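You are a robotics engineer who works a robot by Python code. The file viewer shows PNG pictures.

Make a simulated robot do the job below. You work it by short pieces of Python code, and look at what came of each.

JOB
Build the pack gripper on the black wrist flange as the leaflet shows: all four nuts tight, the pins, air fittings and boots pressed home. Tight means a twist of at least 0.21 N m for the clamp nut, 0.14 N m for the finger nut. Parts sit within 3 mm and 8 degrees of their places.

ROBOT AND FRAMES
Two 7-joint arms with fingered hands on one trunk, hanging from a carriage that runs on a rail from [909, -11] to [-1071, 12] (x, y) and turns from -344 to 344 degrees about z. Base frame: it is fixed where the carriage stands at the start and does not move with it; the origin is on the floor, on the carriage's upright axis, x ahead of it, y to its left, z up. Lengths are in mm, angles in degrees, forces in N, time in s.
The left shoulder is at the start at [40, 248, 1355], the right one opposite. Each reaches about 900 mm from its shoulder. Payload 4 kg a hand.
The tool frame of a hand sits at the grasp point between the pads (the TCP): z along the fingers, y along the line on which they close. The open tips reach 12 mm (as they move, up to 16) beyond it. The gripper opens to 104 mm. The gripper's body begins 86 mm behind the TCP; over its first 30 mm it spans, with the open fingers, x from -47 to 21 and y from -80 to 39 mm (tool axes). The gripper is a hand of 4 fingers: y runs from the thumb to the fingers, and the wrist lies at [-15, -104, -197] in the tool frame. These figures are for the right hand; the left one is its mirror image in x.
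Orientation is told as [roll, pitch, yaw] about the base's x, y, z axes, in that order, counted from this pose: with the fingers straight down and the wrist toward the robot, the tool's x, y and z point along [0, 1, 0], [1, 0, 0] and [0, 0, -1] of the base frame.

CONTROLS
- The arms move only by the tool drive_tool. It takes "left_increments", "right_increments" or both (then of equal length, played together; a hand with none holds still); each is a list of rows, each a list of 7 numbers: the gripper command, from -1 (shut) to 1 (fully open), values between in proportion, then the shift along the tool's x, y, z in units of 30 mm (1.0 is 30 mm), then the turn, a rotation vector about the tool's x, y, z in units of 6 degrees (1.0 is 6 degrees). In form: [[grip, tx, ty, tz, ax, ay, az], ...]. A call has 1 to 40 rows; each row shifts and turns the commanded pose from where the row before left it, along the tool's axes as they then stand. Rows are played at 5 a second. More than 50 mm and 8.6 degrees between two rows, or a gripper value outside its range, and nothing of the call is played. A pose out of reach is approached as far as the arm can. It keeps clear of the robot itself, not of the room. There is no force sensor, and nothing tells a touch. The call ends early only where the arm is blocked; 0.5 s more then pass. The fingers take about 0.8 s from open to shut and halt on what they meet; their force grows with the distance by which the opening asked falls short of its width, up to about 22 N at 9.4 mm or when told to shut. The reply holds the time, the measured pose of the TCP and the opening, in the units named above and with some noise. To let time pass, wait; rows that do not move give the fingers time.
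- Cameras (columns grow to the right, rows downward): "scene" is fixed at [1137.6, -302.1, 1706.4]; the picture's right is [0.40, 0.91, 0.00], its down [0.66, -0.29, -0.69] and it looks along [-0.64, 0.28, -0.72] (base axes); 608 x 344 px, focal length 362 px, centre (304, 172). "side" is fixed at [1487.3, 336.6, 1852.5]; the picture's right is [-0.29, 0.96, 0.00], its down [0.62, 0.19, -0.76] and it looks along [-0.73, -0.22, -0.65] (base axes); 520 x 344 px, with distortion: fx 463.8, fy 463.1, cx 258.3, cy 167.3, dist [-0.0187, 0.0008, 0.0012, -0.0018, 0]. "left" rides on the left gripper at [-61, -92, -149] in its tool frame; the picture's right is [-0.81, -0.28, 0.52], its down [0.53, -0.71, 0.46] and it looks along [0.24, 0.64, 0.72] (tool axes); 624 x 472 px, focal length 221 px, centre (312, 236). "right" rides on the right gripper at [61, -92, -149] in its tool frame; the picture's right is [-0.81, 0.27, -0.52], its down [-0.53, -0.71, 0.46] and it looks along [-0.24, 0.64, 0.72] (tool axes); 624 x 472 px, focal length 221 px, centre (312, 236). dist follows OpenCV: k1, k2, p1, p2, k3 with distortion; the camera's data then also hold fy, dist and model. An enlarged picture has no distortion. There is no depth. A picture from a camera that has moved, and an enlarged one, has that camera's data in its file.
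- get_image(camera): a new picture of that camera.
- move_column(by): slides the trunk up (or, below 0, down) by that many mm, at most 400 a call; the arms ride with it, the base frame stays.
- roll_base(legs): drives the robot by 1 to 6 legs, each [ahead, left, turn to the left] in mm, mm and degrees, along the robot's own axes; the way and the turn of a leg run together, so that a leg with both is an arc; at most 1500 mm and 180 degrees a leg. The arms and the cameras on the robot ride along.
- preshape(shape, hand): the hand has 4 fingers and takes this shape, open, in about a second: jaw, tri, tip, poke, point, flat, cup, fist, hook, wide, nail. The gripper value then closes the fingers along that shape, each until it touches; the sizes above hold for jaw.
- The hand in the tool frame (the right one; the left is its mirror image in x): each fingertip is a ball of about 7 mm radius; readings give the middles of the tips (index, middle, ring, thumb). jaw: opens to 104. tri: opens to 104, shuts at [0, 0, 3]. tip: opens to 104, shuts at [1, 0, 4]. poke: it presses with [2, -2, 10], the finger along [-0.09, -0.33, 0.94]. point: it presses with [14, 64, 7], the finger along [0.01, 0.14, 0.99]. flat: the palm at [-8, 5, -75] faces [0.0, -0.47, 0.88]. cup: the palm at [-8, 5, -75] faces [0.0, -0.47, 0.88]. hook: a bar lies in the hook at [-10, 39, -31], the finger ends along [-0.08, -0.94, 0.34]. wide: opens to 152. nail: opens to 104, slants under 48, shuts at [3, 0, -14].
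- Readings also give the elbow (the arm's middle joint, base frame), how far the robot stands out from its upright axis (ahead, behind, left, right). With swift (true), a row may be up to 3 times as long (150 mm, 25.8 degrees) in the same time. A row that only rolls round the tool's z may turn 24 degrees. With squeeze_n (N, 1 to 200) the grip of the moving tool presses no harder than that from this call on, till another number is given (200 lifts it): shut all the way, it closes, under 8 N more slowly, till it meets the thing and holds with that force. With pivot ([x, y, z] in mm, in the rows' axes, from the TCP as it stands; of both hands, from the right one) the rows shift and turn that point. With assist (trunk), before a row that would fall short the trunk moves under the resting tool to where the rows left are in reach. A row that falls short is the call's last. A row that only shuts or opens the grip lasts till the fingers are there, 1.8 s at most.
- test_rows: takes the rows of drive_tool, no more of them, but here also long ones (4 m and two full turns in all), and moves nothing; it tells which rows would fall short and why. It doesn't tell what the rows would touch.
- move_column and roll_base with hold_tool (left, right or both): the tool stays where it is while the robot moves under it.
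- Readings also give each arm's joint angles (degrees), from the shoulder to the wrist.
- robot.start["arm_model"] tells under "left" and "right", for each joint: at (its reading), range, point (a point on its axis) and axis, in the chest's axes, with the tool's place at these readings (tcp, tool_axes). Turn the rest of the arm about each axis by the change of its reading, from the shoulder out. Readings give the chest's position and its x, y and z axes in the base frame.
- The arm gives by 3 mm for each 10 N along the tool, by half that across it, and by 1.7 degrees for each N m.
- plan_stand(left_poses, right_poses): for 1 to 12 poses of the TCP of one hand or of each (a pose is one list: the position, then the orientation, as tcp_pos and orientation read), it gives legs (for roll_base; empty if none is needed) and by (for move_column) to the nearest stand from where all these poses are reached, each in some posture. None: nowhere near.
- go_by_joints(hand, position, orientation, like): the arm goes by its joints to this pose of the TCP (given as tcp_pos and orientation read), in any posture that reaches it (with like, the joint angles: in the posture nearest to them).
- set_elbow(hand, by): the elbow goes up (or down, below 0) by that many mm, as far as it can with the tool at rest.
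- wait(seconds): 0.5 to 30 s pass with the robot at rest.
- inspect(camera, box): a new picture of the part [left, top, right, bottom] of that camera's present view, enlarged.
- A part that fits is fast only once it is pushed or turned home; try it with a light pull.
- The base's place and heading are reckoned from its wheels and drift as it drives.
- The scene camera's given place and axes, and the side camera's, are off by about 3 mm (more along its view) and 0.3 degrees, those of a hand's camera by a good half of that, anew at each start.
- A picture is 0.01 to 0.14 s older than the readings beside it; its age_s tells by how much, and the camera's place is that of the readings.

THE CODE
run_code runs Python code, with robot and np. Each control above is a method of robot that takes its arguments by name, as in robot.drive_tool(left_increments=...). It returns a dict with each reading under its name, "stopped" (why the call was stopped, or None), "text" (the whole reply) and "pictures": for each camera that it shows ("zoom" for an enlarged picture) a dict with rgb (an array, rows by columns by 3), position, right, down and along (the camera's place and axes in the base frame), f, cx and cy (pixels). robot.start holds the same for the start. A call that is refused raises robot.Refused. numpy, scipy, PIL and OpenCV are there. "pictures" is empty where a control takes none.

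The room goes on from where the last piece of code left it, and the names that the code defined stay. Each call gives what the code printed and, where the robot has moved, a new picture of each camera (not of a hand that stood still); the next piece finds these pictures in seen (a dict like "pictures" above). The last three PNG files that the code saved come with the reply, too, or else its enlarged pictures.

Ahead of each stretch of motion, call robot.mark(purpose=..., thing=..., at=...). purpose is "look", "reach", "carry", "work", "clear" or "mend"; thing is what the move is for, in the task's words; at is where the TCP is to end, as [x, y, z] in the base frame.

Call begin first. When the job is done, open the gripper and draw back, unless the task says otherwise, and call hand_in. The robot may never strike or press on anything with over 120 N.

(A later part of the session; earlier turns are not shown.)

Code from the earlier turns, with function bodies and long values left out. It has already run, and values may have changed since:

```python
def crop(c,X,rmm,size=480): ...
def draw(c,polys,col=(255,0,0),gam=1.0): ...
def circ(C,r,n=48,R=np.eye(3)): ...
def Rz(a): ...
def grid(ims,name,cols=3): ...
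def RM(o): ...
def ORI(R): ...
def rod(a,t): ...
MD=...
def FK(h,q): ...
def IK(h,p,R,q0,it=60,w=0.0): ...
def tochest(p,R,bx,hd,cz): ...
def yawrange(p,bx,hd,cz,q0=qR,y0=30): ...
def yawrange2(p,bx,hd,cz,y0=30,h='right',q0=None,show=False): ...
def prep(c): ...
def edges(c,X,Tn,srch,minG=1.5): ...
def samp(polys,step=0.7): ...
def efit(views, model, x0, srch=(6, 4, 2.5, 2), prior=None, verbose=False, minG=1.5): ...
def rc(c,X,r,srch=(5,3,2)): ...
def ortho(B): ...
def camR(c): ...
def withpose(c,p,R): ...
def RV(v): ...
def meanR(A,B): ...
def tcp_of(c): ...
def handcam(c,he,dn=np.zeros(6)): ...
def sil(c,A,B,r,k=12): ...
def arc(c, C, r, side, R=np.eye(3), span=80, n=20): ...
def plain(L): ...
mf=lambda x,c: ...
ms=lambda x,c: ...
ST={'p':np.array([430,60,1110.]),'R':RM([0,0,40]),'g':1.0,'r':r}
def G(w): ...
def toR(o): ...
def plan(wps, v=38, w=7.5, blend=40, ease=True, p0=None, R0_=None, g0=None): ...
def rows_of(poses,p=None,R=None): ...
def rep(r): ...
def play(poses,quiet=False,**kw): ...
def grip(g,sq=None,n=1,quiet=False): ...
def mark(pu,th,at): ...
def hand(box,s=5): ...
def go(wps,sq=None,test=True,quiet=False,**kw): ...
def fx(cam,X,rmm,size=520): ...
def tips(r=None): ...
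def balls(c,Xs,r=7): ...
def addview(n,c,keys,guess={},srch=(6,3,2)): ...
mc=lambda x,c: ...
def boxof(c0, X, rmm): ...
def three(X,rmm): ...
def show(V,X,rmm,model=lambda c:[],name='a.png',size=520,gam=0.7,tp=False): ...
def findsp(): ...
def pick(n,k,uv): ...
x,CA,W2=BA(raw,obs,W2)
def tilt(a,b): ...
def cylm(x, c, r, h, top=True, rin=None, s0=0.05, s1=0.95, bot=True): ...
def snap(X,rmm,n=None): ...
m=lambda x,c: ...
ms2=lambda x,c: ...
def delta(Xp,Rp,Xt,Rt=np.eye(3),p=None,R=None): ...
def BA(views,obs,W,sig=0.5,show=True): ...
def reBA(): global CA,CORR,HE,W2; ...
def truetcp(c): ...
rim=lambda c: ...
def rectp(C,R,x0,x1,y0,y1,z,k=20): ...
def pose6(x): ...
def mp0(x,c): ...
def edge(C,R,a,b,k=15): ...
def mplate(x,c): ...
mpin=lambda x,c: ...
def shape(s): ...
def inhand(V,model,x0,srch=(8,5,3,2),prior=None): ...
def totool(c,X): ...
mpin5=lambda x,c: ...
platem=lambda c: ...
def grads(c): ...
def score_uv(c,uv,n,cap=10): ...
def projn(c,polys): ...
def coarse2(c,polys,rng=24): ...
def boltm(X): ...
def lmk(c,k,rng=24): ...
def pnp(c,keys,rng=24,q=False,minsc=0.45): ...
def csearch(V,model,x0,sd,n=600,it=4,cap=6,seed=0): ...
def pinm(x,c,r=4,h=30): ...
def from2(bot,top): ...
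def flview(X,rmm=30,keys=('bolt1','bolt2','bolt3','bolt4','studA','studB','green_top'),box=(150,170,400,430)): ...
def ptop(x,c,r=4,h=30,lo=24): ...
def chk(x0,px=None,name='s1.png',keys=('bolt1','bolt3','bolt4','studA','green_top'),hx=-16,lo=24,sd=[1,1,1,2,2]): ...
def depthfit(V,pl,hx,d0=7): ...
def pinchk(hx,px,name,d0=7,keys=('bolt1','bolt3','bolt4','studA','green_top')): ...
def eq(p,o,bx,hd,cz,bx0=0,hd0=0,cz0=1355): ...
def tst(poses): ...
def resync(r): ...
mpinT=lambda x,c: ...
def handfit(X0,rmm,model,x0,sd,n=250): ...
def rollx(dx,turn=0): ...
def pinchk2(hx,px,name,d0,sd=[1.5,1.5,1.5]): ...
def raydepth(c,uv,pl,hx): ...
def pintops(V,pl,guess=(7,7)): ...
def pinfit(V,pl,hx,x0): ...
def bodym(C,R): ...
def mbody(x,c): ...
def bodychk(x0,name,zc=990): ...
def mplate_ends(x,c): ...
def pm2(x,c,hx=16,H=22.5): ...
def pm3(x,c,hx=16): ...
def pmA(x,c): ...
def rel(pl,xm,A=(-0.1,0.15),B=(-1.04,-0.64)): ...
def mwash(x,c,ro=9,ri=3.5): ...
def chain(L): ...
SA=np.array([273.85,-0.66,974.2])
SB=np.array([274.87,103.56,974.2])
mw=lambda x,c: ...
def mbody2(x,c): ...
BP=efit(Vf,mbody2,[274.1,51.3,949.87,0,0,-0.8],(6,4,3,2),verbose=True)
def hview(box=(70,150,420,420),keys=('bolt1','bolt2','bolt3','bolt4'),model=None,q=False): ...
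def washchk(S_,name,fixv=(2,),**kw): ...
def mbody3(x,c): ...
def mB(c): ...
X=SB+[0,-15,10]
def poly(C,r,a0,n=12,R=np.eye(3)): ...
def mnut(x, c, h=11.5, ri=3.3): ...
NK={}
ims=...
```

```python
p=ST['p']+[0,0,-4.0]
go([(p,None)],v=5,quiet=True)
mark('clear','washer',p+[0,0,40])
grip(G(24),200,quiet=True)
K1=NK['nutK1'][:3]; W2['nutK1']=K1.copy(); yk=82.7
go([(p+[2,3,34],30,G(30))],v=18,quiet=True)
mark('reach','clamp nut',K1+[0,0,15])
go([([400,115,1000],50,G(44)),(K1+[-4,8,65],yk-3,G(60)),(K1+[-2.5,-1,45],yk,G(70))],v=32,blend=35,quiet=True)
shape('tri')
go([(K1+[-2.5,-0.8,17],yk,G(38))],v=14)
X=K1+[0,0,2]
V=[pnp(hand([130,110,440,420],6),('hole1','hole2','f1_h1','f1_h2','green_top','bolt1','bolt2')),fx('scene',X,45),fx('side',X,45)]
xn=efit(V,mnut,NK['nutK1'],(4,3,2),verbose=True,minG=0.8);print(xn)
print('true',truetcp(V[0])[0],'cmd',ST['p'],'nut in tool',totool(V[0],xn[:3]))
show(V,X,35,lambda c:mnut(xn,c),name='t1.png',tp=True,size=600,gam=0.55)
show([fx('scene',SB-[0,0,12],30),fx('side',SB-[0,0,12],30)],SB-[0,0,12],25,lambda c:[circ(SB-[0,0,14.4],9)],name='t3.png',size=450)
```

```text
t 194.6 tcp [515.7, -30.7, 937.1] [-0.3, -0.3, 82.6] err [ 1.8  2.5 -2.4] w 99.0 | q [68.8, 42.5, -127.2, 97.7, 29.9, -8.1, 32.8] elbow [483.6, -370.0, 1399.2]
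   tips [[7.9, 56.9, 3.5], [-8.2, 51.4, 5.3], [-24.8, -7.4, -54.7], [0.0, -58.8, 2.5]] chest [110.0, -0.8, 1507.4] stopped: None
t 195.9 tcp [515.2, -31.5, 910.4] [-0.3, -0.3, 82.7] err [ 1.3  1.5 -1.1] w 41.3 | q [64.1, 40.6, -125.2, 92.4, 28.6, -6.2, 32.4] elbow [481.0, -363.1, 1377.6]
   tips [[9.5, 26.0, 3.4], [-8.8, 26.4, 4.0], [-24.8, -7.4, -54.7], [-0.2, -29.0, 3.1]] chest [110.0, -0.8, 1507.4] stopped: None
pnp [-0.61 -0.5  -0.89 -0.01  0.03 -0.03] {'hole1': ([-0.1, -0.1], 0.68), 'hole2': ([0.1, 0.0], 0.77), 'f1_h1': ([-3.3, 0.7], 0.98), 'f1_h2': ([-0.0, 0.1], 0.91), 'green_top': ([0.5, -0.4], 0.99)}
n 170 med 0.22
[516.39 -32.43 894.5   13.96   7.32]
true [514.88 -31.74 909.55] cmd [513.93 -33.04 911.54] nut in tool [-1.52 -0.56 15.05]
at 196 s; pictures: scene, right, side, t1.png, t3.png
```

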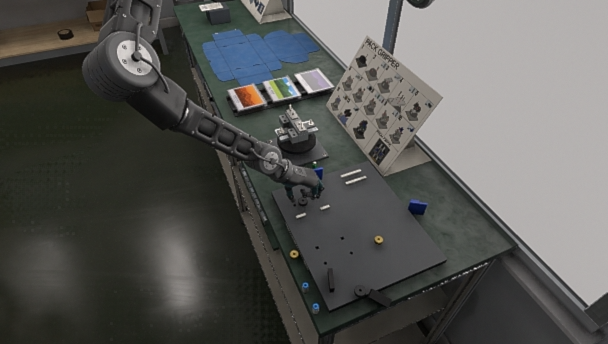

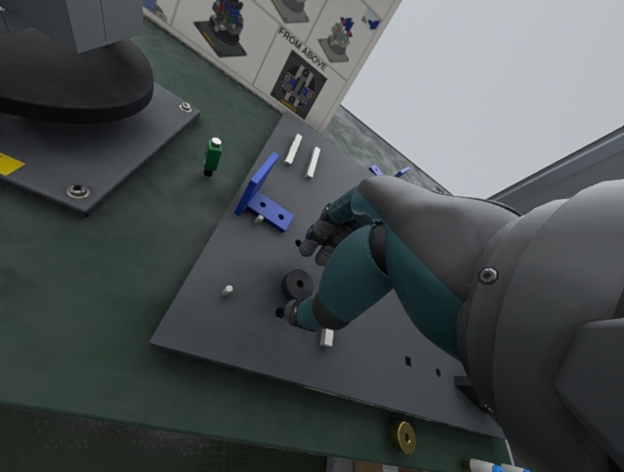

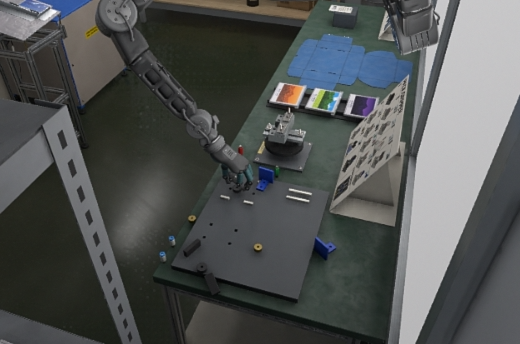

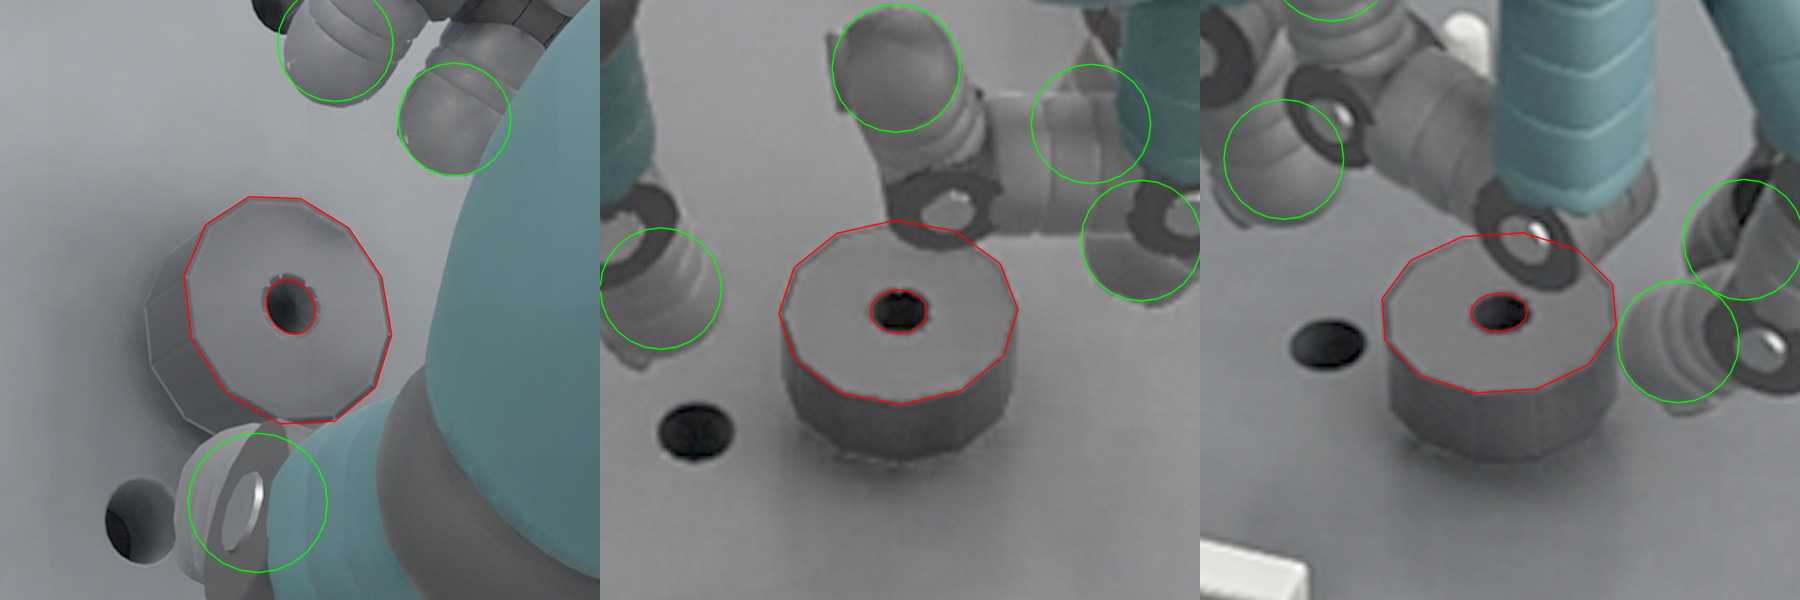

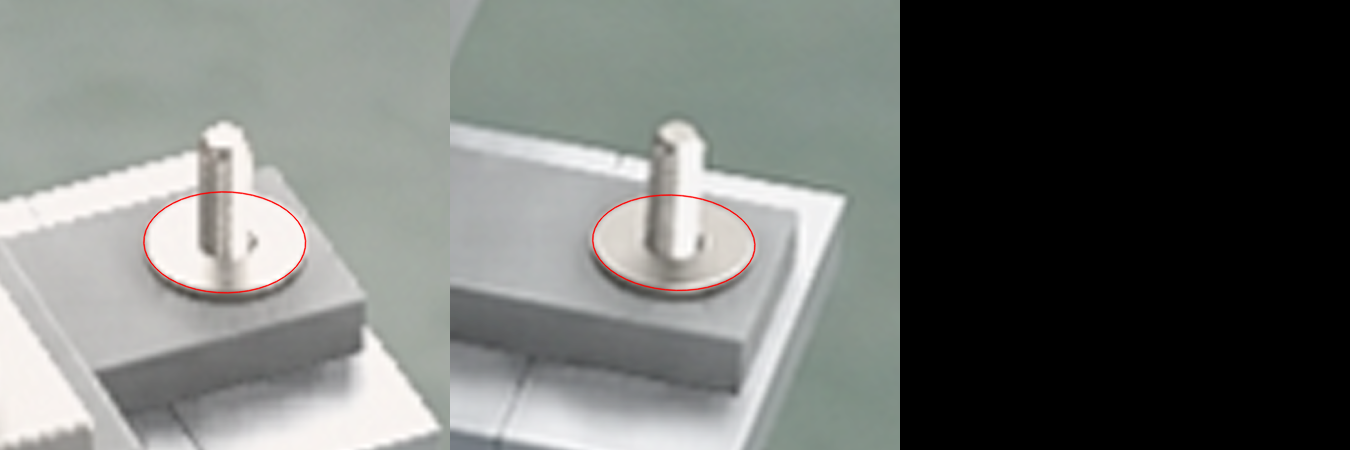

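```python
p=ST['p']+ST['R']@np.array([-1.4,-0.9,16.4])
go([(p+[0,0,5],None,G(35)),(p,None,G(33))],v=7,blend=3,quiet=True)
grip(-1,12)
X=K1
V=[pnp(hand([130,110,440,420],6),('hole1','hole2','f1_h2','green_top','bolt1','bolt2')),fx('scene',X,45),fx('side',X,45)]
xn=efit(V[:2],mnut,list(NK['nutK1'])+[0,0],(4,3,2),verbose=True,minG=0.8);print(xn)
print('true',truetcp(V[0])[0],'cmd',ST['p'],'nut in tool',totool(V[0],xn[:3]))
show(V,X,30,lambda c:mnut(xn,c),name='t2.png',tp=True,size=600,gam=0.55)
```

```text
t 198.2 tcp [517.3, -34.5, 892.7] [-0.3, -0.3, 82.6] err [ 2.1 -0.4 -2.4] w 21.0 | q [61.6, 39.2, -124.3, 88.7, 28.1, -4.5, 32.1] elbow [472.6, -356.9, 1365.4]
   tips [[9.4, 16.6, 4.4], [-9.5, 15.6, 4.2], [-25.2, -7.2, -57.2], [0.3, -20.6, 3.7]] chest [110.0, -0.8, 1507.4] stopped: None
pnp [-1.15  0.2  -0.3  -0.    0.03 -0.02] {'hole1': ([0.0, -0.1], 0.46), 'hole2': ([-0.1, 0.1], 0.72), 'f1_h2': ([-0.4, 0.1], 0.93), 'green_top': ([0.3, -0.2], 0.98)}
n 75 med 0.38
[515.62 -34.1  895.26  13.92   9.54   7.09   3.33]
true [516.36 -33.94 892.16] cmd [515.2  -34.11 895.14] nut in tool [ 0.7  -0.24 -3.1 ]
at 198 s; pictures: scene, right, side, t2.png
```

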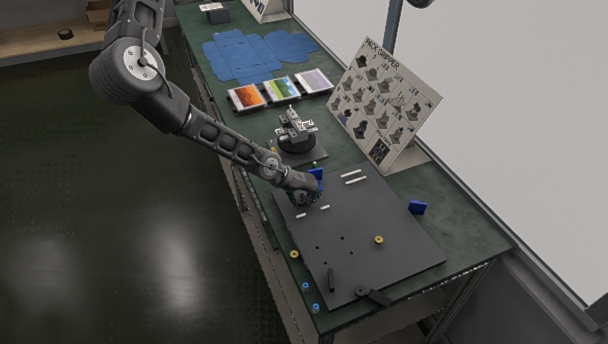

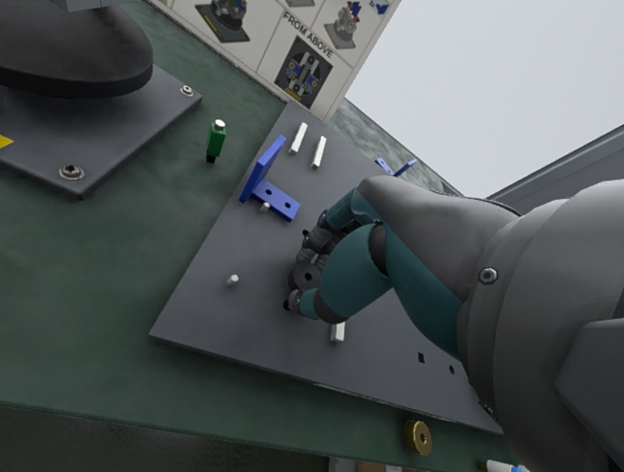

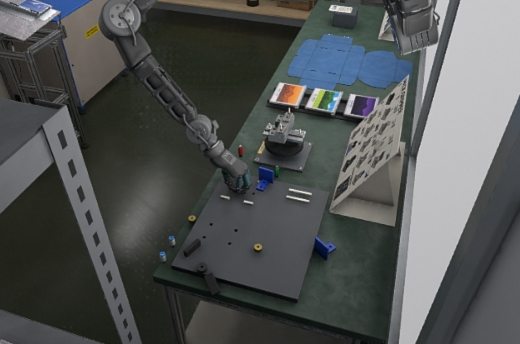

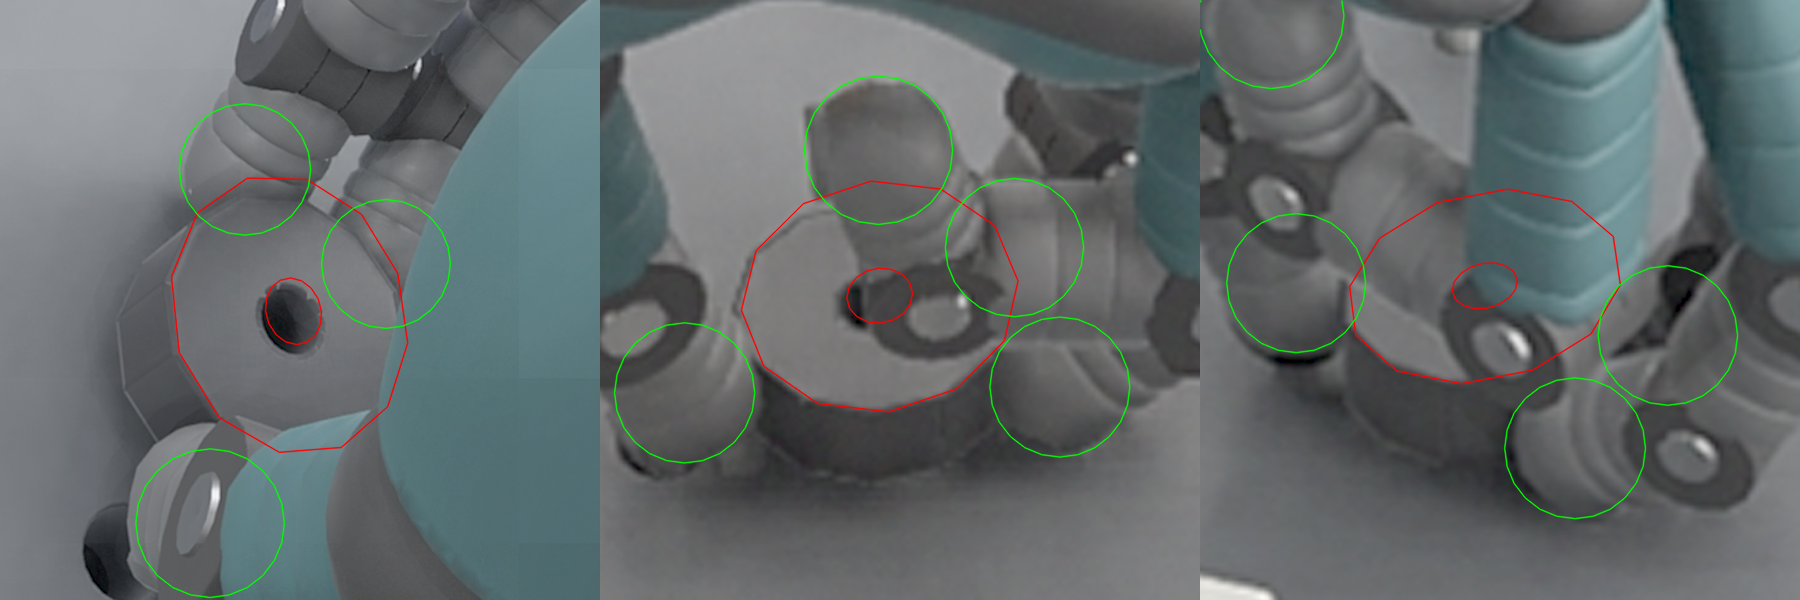

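```python
nt=np.array([0.2,-0.8,-2.4]); yb=135
Rn=toR(yb); p=SB+[0,0,16.5+6]-Rn@nt+[-1.5,-1.2,3.0]
mark('carry','clamp nut',p)
p0=ST['p'].copy()
go([(p0+[-3,4,60],yk),([430,100,1010],100),(p+[14,4,16],yb-4),(p,yb)],v=32,blend=35)
X=np.array(ST['r']['right_tcp_pos'])+ST['R']@nt
c=hand([100,130,460,470],3); Cb,Rb=pose6(BP)
grid([draw(c,bodym(Cb,Rb)+[circ(W2[k],2.1) for k in('bolt1','bolt2','bolt3','bolt4')],gam=0.7)],'t1.png',1)
show([fx('scene',X,45),fx('side',X,45)],X-[0,0,15],35,name='t3.png',size=600,gam=0.6)
```

```text
t 201.5 tcp [274.3, 104.4, 995.9] [-0.3, 0.3, 134.5] err [ 1.4  1.3 -1.4] w 20.0 | q [82.5, 3.0, -139.8, 109.4, 53.1, -10.9, 7.2] elbow [519.2, -149.4, 1441.0]
   tips [[8.2, 15.4, 3.9], [-8.7, 15.4, 3.5], [-25.0, -4.9, -66.1], [1.0, -18.6, 2.5]] chest [109.4, -2.4, 1507.6] stopped: None
at 202 s; pictures: scene, right, side, t1.png, t3.png
```

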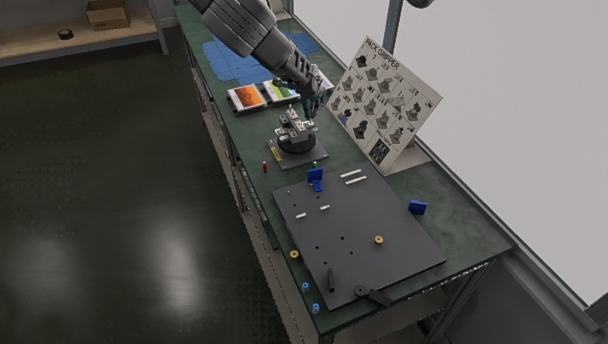

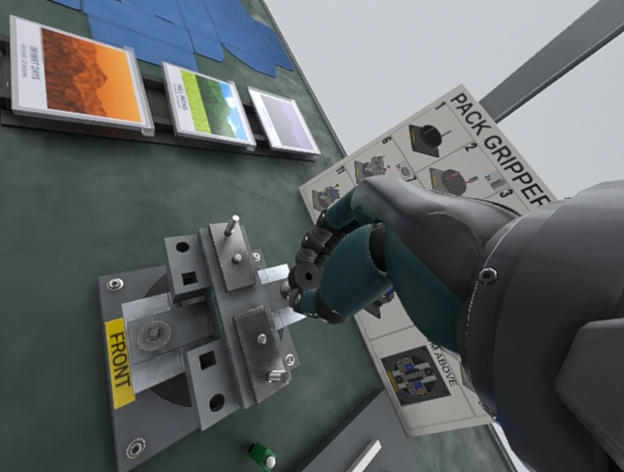

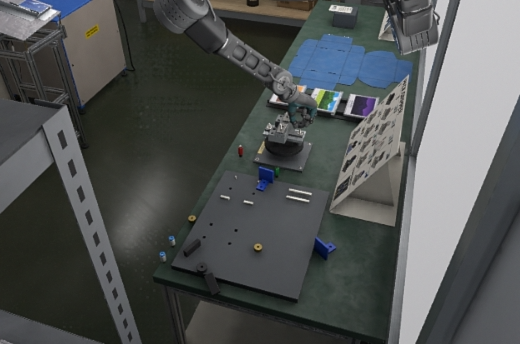

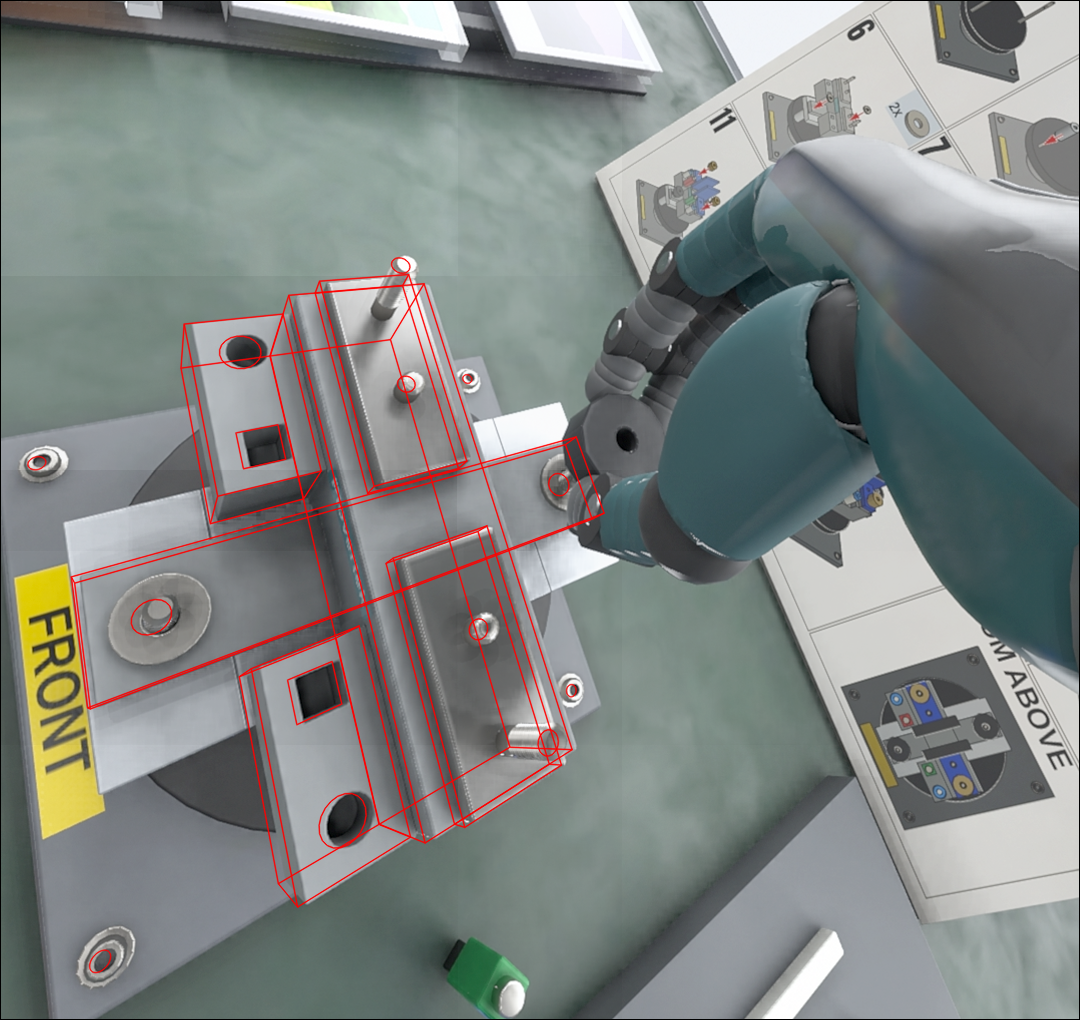

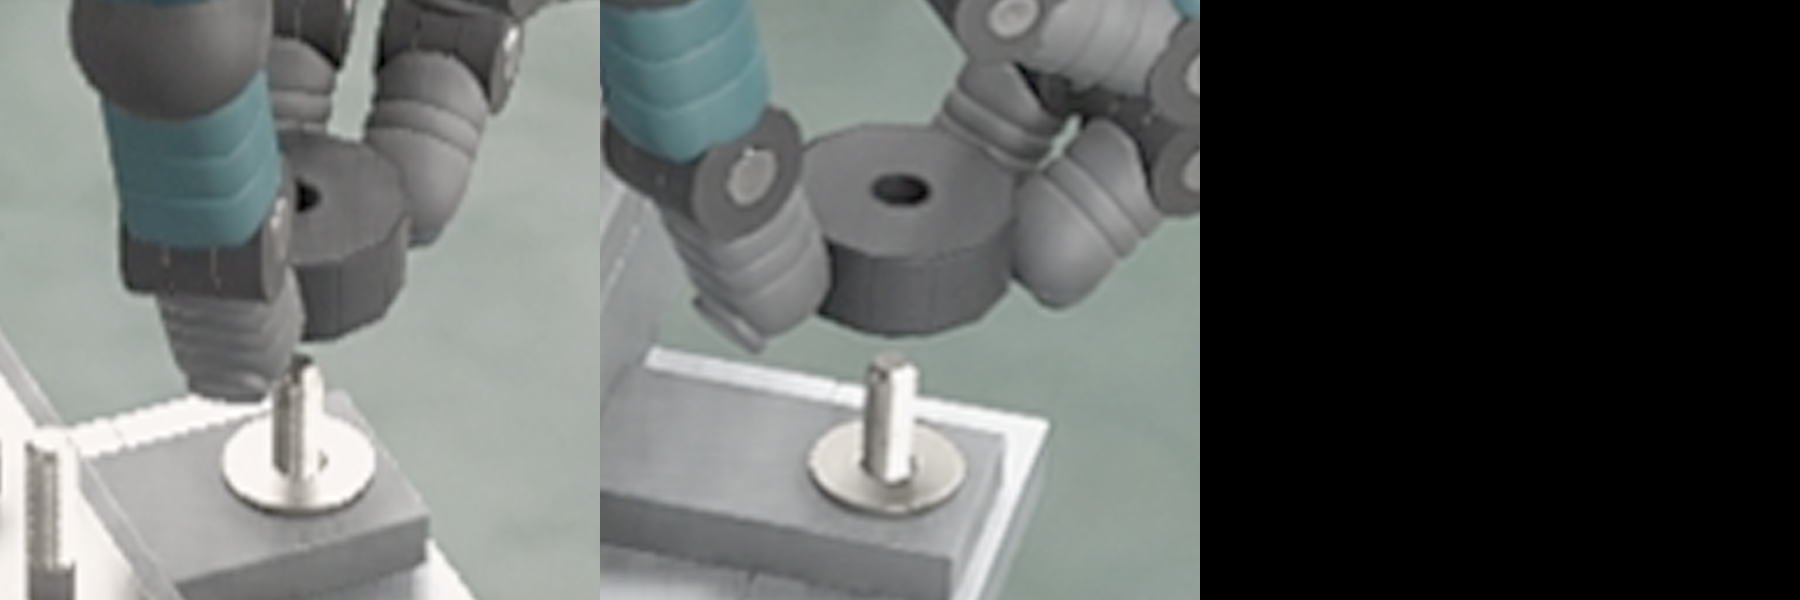

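```python
def occl(c,Xs,segs):
    # True where a point is hidden behind a capsule (A,B,r)
    o=np.zeros(len(Xs),bool); pc=np.asarray(c['position'])
    d=Xs-pc; L=np.linalg.norm(d,axis=1); d=d/L[:,None]
    for A,B,r in segs:
        for t in np.linspace(0,1,7):
            Q=A+(B-A)*t-pc; s=d@Q; dist=np.linalg.norm(Q-d*s[:,None],axis=1)
            o|=(dist<r)&(s<L+r*0.8)
    return o
def fsegs(p,R,r=None):
    r=r or ST['r']; T_=np.array(r['right_fingertips']); sh=r['right_shape']; S_=[]
    w=lambda v:p+R@np.array(v,float)
    for k in((0,1) if sh=='tri' else (0,)):
        t=T_[k]; S_+=[(w(t),w(t+[0,13,-9]),8.3),(w(t+[0,13,-9]),w([t[0]+3,52,-36]),10)]
    t=T_[3]; S_+=[(w(t),w(t+[0,-6,-22]),9.5),(w(t+[0,-6,-22]),w([-3,-38,-55]),12.5),(w([-3,-38,-55]),w([-5,-40,-90]),22)]
    if sh!='tri': S_+=[(w([-18,35,-35]),w([-12,3,-35]),10),(w([-18,35,-35]),w([-18,45,-70]),10)]
    S_+=[(w([-37,25,-35]),w([-28,-4,-37]),10),(w([-37,25,-35]),w([-37,35,-70]),10),(w([-28,-4,-37]),w(T_[2]),8.5)]
    return S_
def nutpts(x,c,rc_=13.9,h=11.5,ri=3.3):
    R=tilt(x[4],x[5]);C=np.array(x[:3]);Q=poly(C,rc_,x[3],12,R);Q2=Q-R[:,2]*h;L=[]
    v=c['position']-C
    for i in range(12):
        L.append(np.array([Q[i]*.88+Q[i+1]*.12,Q[i]*.12+Q[i+1]*.88]))
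    for i in range(12): L.append(np.array([Q2[i]*.88+Q2[i+1]*.12,Q2[i]*.12+Q2[i+1]*.88]))
    H=circ(C,ri,16,R)
    for i in range(8): L.append(H[2*i:2*i+3])
    return L
def nutfit(V,x0,p,R,rc_=13.9,h=11.5,ri=3.3,search=True,extra=[],sd=(1,1,1,9,2,2)):
    segs=fsegs(p,R)+extra
    def mk(x0):
        for c in V:
            L=nutpts(x0,c,rc_,h,ri); M=np.array([l.mean(0) for l in L]); hid=occl(c,M,segs)
            C=np.array(x0[:3]); v=c['position']-C; v[2]=0; v/=np.linalg.norm(v)
            for i in range(12,24):
                n=M[i]-C;n[2]=0; hid[i]|=(n@v)/np.linalg.norm(n)<0.2
            c['vis']=~hid
    mdl=lambda x,c:[(l,4 if len(l)==2 else 1) for l,ok in zip(nutpts(x,c,rc_,h,ri),c['vis']) if ok]
    x=np.array(x0,float); mk(x); VV=[c for c in V if c['vis'].sum()>=3]
    if search: x=csearch(VV,mdl,x,sd,n=300); mk(x); VV=[c for c in V if c['vis'].sum()>=3]
    x=efit(VV,mdl,x,(4,3,2),verbose=True,minG=0.8)
    return x,mdl
def nutchk(S_,x0,name,box=(110,200,340,470),H=16.5,hm=None,**kw):
    X=np.array(ST['r']['right_tcp_pos'])+ST['R']@nt
    V=[hview(box=box,model=hm),fx('scene',X,45),fx('side',X,45)]
    p_,R_=truetcp(V[0]); 
    if x0 is None: x0=list(p_+R_@nt)+[0,0,0]
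    x,mdl=nutfit(V,x0,p_,R_,**kw); B=x[:3]-tilt(x[4],x[5])[:,2]*H
    print('nut',x,'tool',totool(V[0],x[:3]),'bottom rel stud',B-S_,'true',p_,'cmd',ST['p'])
    show(V,x[:3]-[0,0,10],28,lambda c:mdl(x,c)+[circ(S_,2)],name=name,size=600,gam=0.55); return x,V
xn,V=nutchk(SB,list(X)+[(7.3+yb-yk)%30,0,0],'t2.png')
```

```text
hview [-0.36 -1.26 -0.65  0.06 -0.   -0.  ] ['bolt1', 'bolt2', 'bolt4'] 0.39
n 106 med 0.33
nut [273.68 102.67 998.18  28.98  -2.27   0.41] tool [ 0.16 -0.74 -2.98] bottom rel stud [-1.31 -1.55  7.5 ] true [273.29 103.31 995.21] cmd [272.95 103.07 997.3 ]
at 202 s; pictures: t2.png
```

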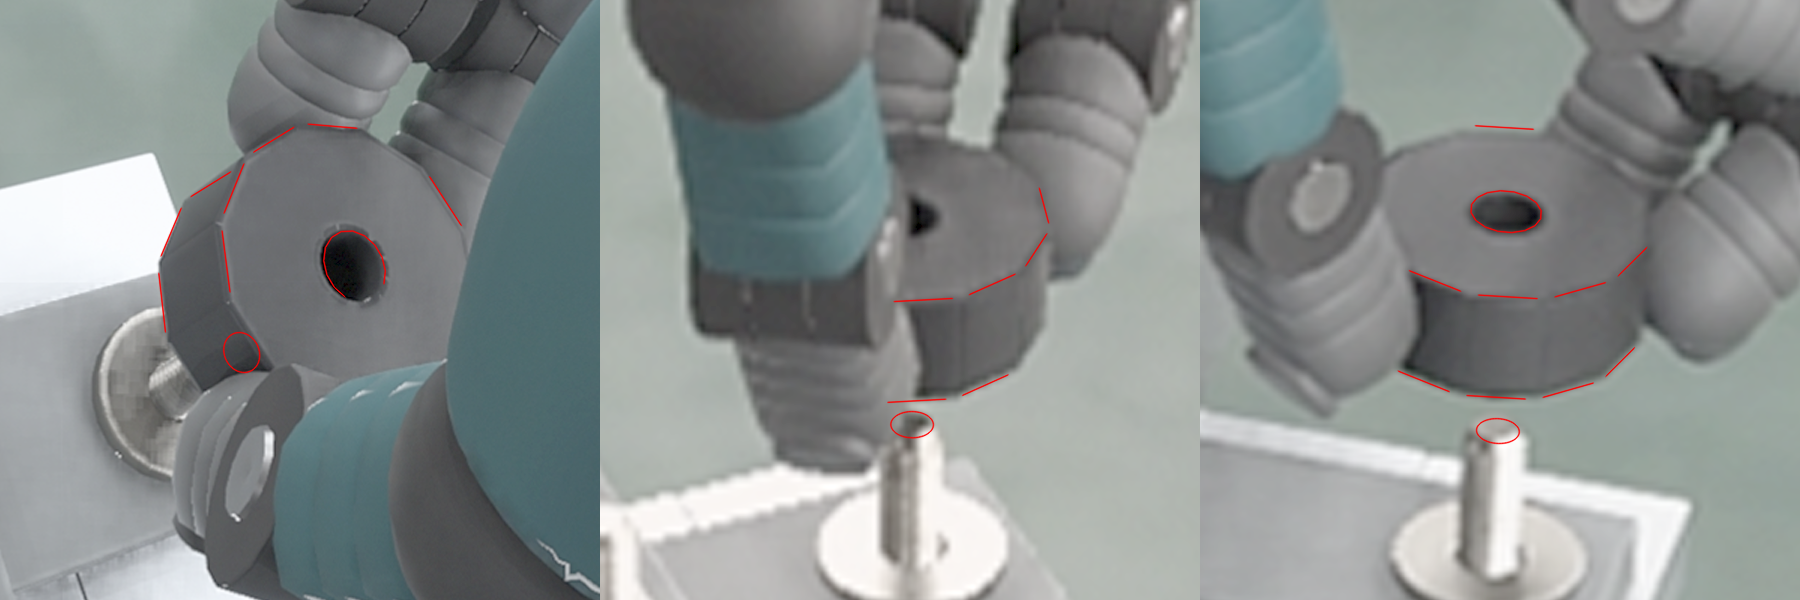

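```python
nt=totool(V[0],xn[:3])
p,Rr=delta(xn[:3],tilt(xn[4]*0.8,xn[5]*0.8),SB+[0,0,16.5+1.8])
go([(p,Rr)],v=3,w=1)
xn,V=nutchk(SB,list(SB+[0,0,18.3])+[xn[3],0,0],'t1.png')
```

```text
t 202.8 tcp [277.2, 105.6, 989.0] [-1.8, -0.9, 134.7] err [ 3.1  1.6 -2.6] w 20.0 | q [78.5, 7.2, -136.8, 109.0, 55.6, -13.2, -1.2] elbow [517.6, -174.9, 1419.2]
   tips [[8.2, 15.4, 3.9], [-8.7, 15.4, 3.5], [-25.0, -4.9, -66.1], [1.0, -18.6, 2.5]] chest [110.5, -2.0, 1505.6] stopped: None
hview [-1.07 -1.09 -0.38  0.01  0.03 -0.06] ['bolt1', 'bolt2', 'bolt4'] 0.41
n 115 med 0.3
nut [275.71 104.27 991.43  28.32   1.55  -0.66] tool [ 0.36 -0.71 -2.68] bottom rel stud [1.03 1.16 0.74] true [275.49 105.11 988.77] cmd [274.14 103.99 991.62]
at 203 s; pictures: scene, right, side, t1.png
```

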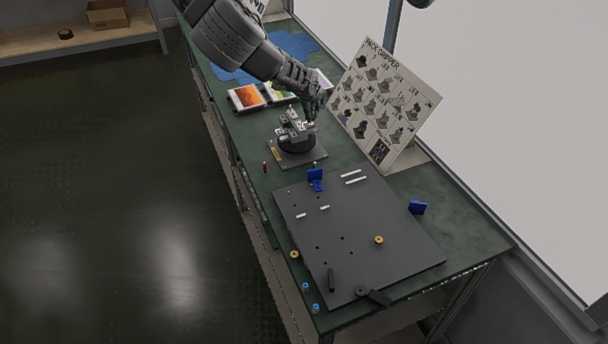

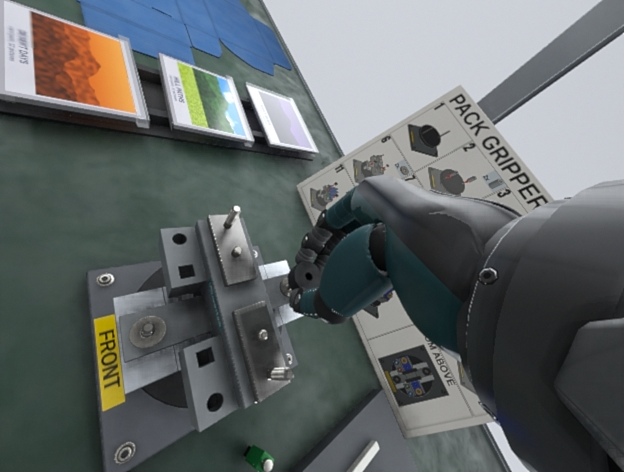

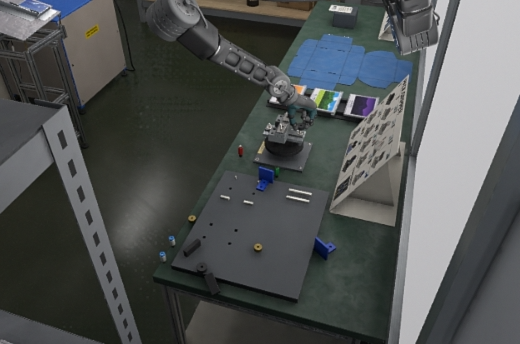

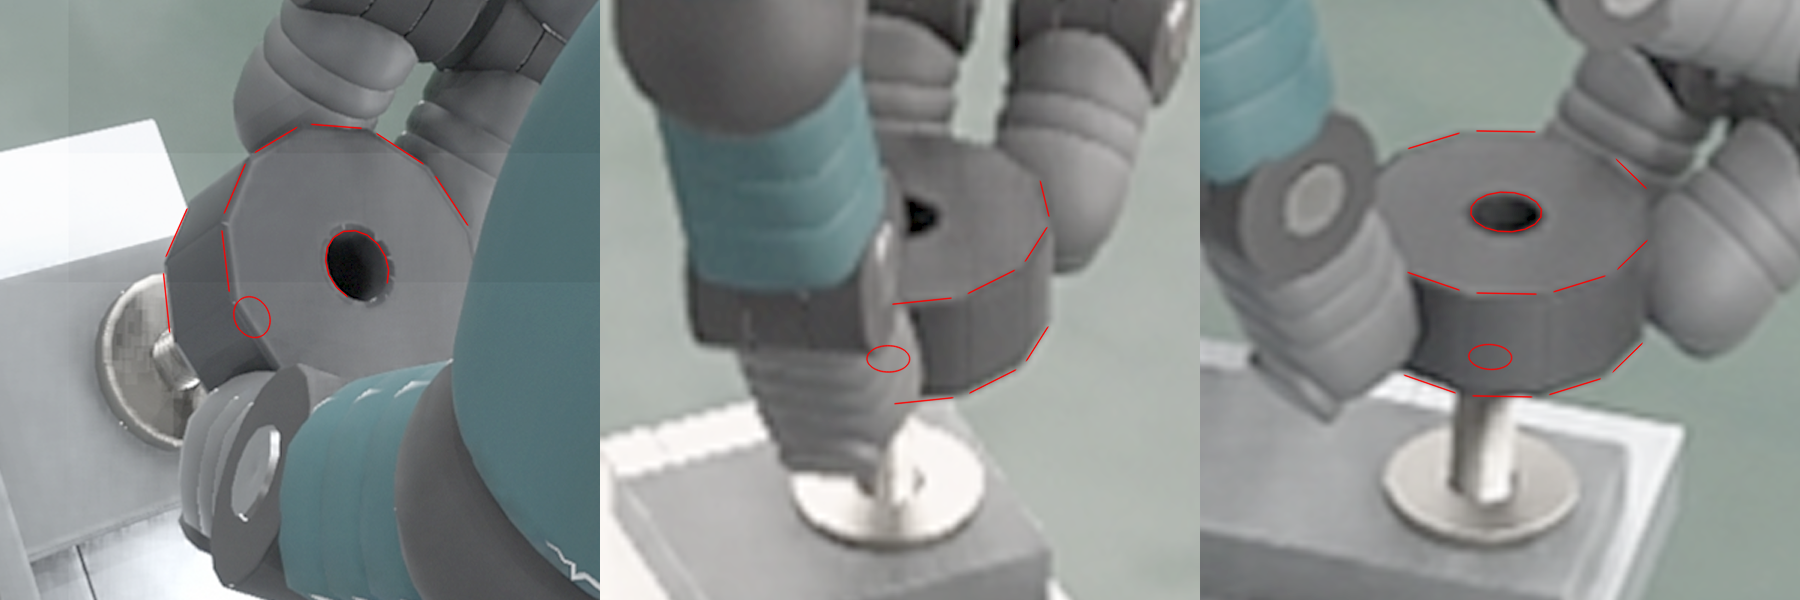

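```python
p,Rr=delta(xn[:3],tilt(0.7,-0.3),np.r_[SB[:2]+[-0.1,-0.2],xn[2]-0.3])
mark('work','clamp nut',p-[0,0,7])
go([(p,Rr),(p-[0,0,7],Rr)],v=2,w=1,blend=0)
xn,V=nutchk(SB,list(SB+[0,0,12])+[xn[3],0,0],'t2.png',sd=(1,1,2.5,3,2,2))
```

```text
t 204.4 tcp [275.9, 103.5, 981.3] [-1.3, -0.7, 134.8] err [ 2.7  0.4 -3. ] w 20.0 | q [73.2, 10.9, -132.7, 107.5, 63.0, -17.6, -13.6] elbow [512.2, -198.2, 1395.5]
   tips [[8.2, 15.4, 3.9], [-8.7, 15.4, 3.5], [-25.0, -4.9, -66.1], [1.0, -18.6, 2.5]] chest [110.0, -1.2, 1507.4] stopped: None
hview [-0.92 -0.06 -0.24  0.04 -0.   -0.11] ['bolt1'] 0.39
n 120 med 0.35
nut [275.27 103.59 984.31  29.48  -0.92  -0.19] tool [ 0.09 -0.53 -2.69] bottom rel stud [ 0.45 -0.23 -6.39] true [274.98 104.09 981.62] cmd [273.21 103.08 984.34]
at 204 s; pictures: scene, right, side, t2.png
```

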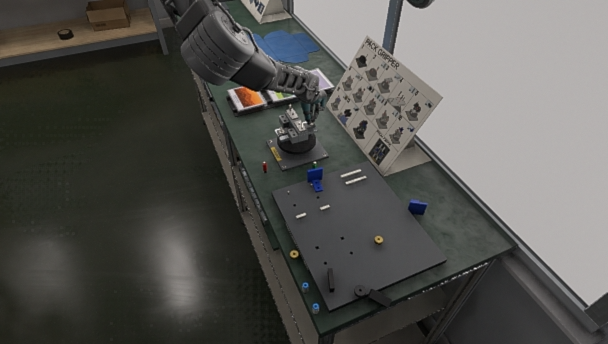

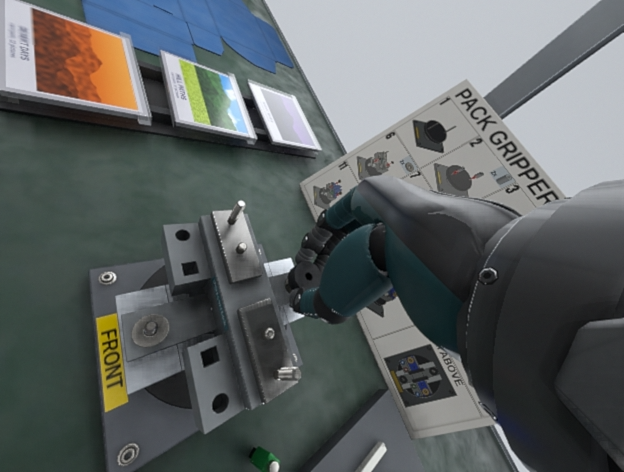

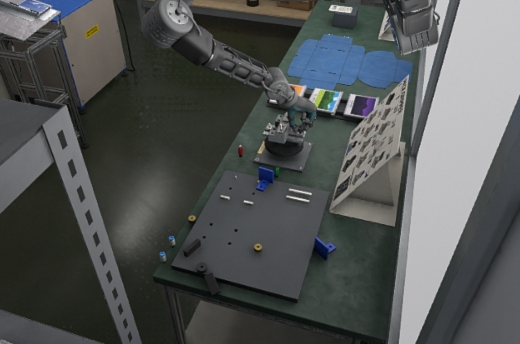

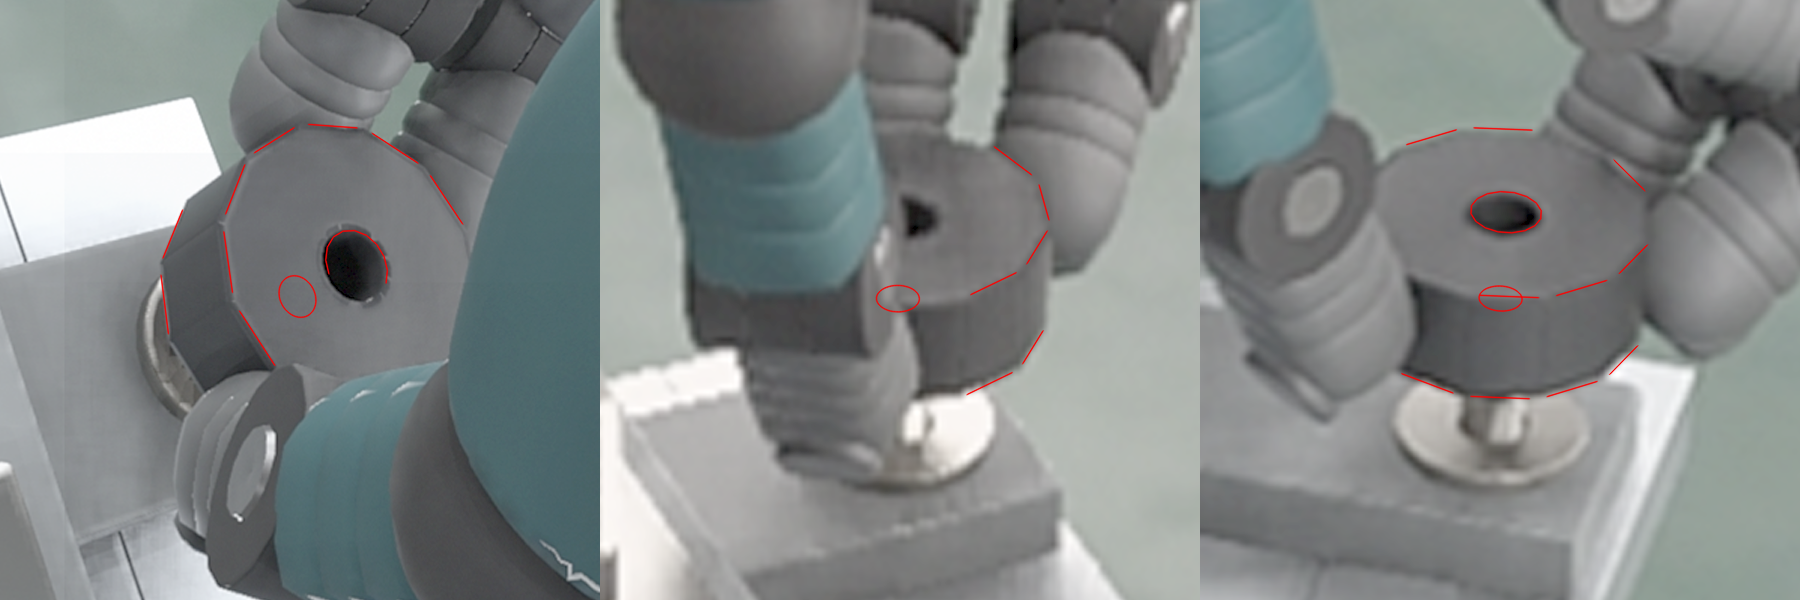

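```python
go([(ST['p']+[-0.5,0,-6.5],None)],v=2.2)
xn,V=nutchk(SB,list(SB+[0,0,6])+[xn[3],0,0],'t1.png',sd=(.7,.7,2.5,3,2,2))
```

```text
t 205.7 tcp [276.2, 104.8, 977.9] [-1.3, -0.7, 134.7] err [3.5 1.7 0.1] w 20.5 | q [68.5, 14.4, -128.1, 107.0, 65.0, -22.2, -20.5] elbow [506.9, -216.6, 1369.9]
   tips [[8.2, 15.4, 3.9], [-8.6, 14.5, 3.1], [-25.5, -4.0, -65.9], [1.0, -18.6, 2.5]] chest [111.1, -1.0, 1505.4] stopped: None
hview [-1.53 -0.03 -0.43  0.06 -0.02 -0.03] ['bolt1'] 0.37
n 110 med 0.33
nut [274.91 103.42 980.43  30.73  -0.38   0.8 ] tool [ 0.31 -0.78 -3.45] bottom rel stud [ -0.19  -0.25 -10.27] true [274.61 104.29 977.  ] cmd [272.71 103.08 977.84]
at 206 s; pictures: scene, right, side, t1.png
```

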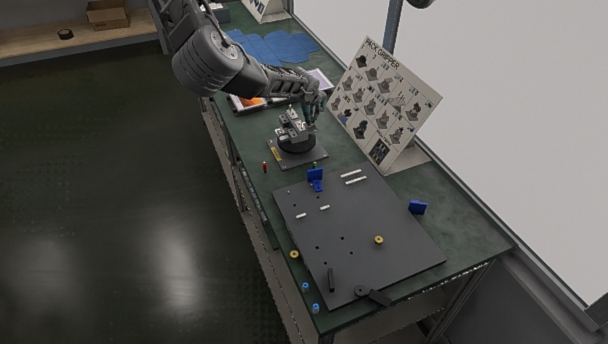

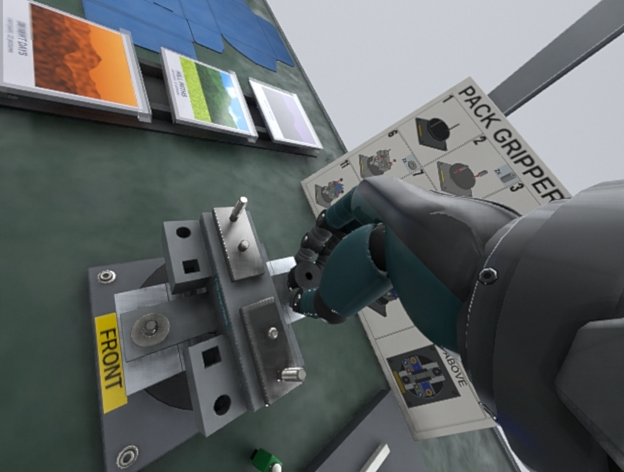

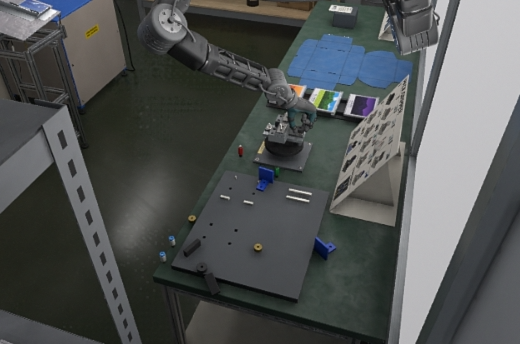

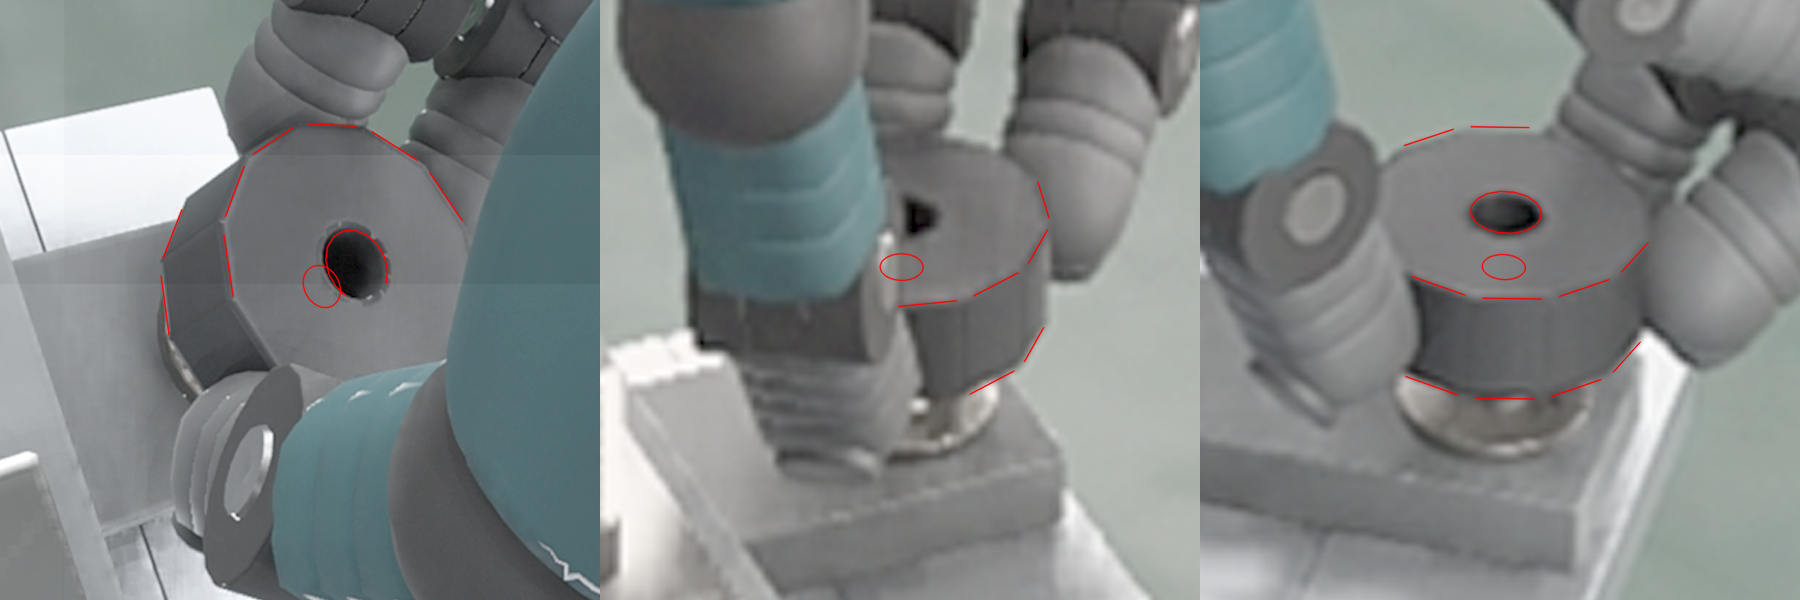

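```python
def turn(dy,axis,dz=0,w=8,g=None,sq=None,quiet=False,shift=(0,0)):
    n=int(np.ceil(abs(dy)/w))+1; wt_=np.ones(n);wt_[0]=.5;wt_[-1]=.5; us=np.cumsum(wt_)/wt_.sum(); p0,R0_=ST['p'].copy(),ST['R'].copy(); A=np.r_[axis[:2],p0[2]]
    poses=[(A+Rz(dy*u)@(p0-A)+np.r_[np.array(shift)*u,dz*u],Rz(dy*u)@R0_,ST['g'] if g is None else g) for u in us]
    t=robot.test_rows(right_increments=rows_of(poses))
    if 'every row is in reach' not in t['text']: print(t['text']); raise RuntimeError('test')
    return play(poses,quiet=quiet,**({} if sq is None else {'squeeze_n':sq}))
offB=np.array([-1.8,-1.2])
turn(-145,SB[:2]+offB,dz=1.0,shift=(0,-0.4))
xn2,V=nutchk(SB,list(SB+[0,0,5.5])+[(xn[3]-145)%30,0,0],'t2.png',sd=(.5,.5,1,6,1,1),box=(60,200,420,470),hm=mB)
```

```text
t 210.2 tcp [275.1, 102.3, 977.4] [-0.7, -0.9, -10.3] err [ 1.3  0.7 -1.4] w 19.2 | q [-7.6, 5.6, -77.0, 100.6, -43.9, -100.0, 96.2] elbow [176.7, -242.4, 1179.5]
   tips [[8.2, 15.4, 3.9], [-8.9, 15.4, 4.1], [-25.5, -4.0, -65.9], [-0.1, -19.2, 2.8]] chest [110.5, -1.1, 1505.9] stopped: None
hview [-0.51  1.22  0.26  0.25 -0.08  0.4 ] ['bolt2', 'bolt3', 'bolt4'] 0.25
n 86 med 0.39
nut [274.51 103.51 979.34   8.63   0.21  -0.94] tool [-0.02  0.03 -2.24] bottom rel stud [ -0.09   0.01 -11.36] true [274.52 103.52 977.1 ] cmd [273.78 101.58 978.84]
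at 210 s; pictures: scene, right, side, t2.png
```

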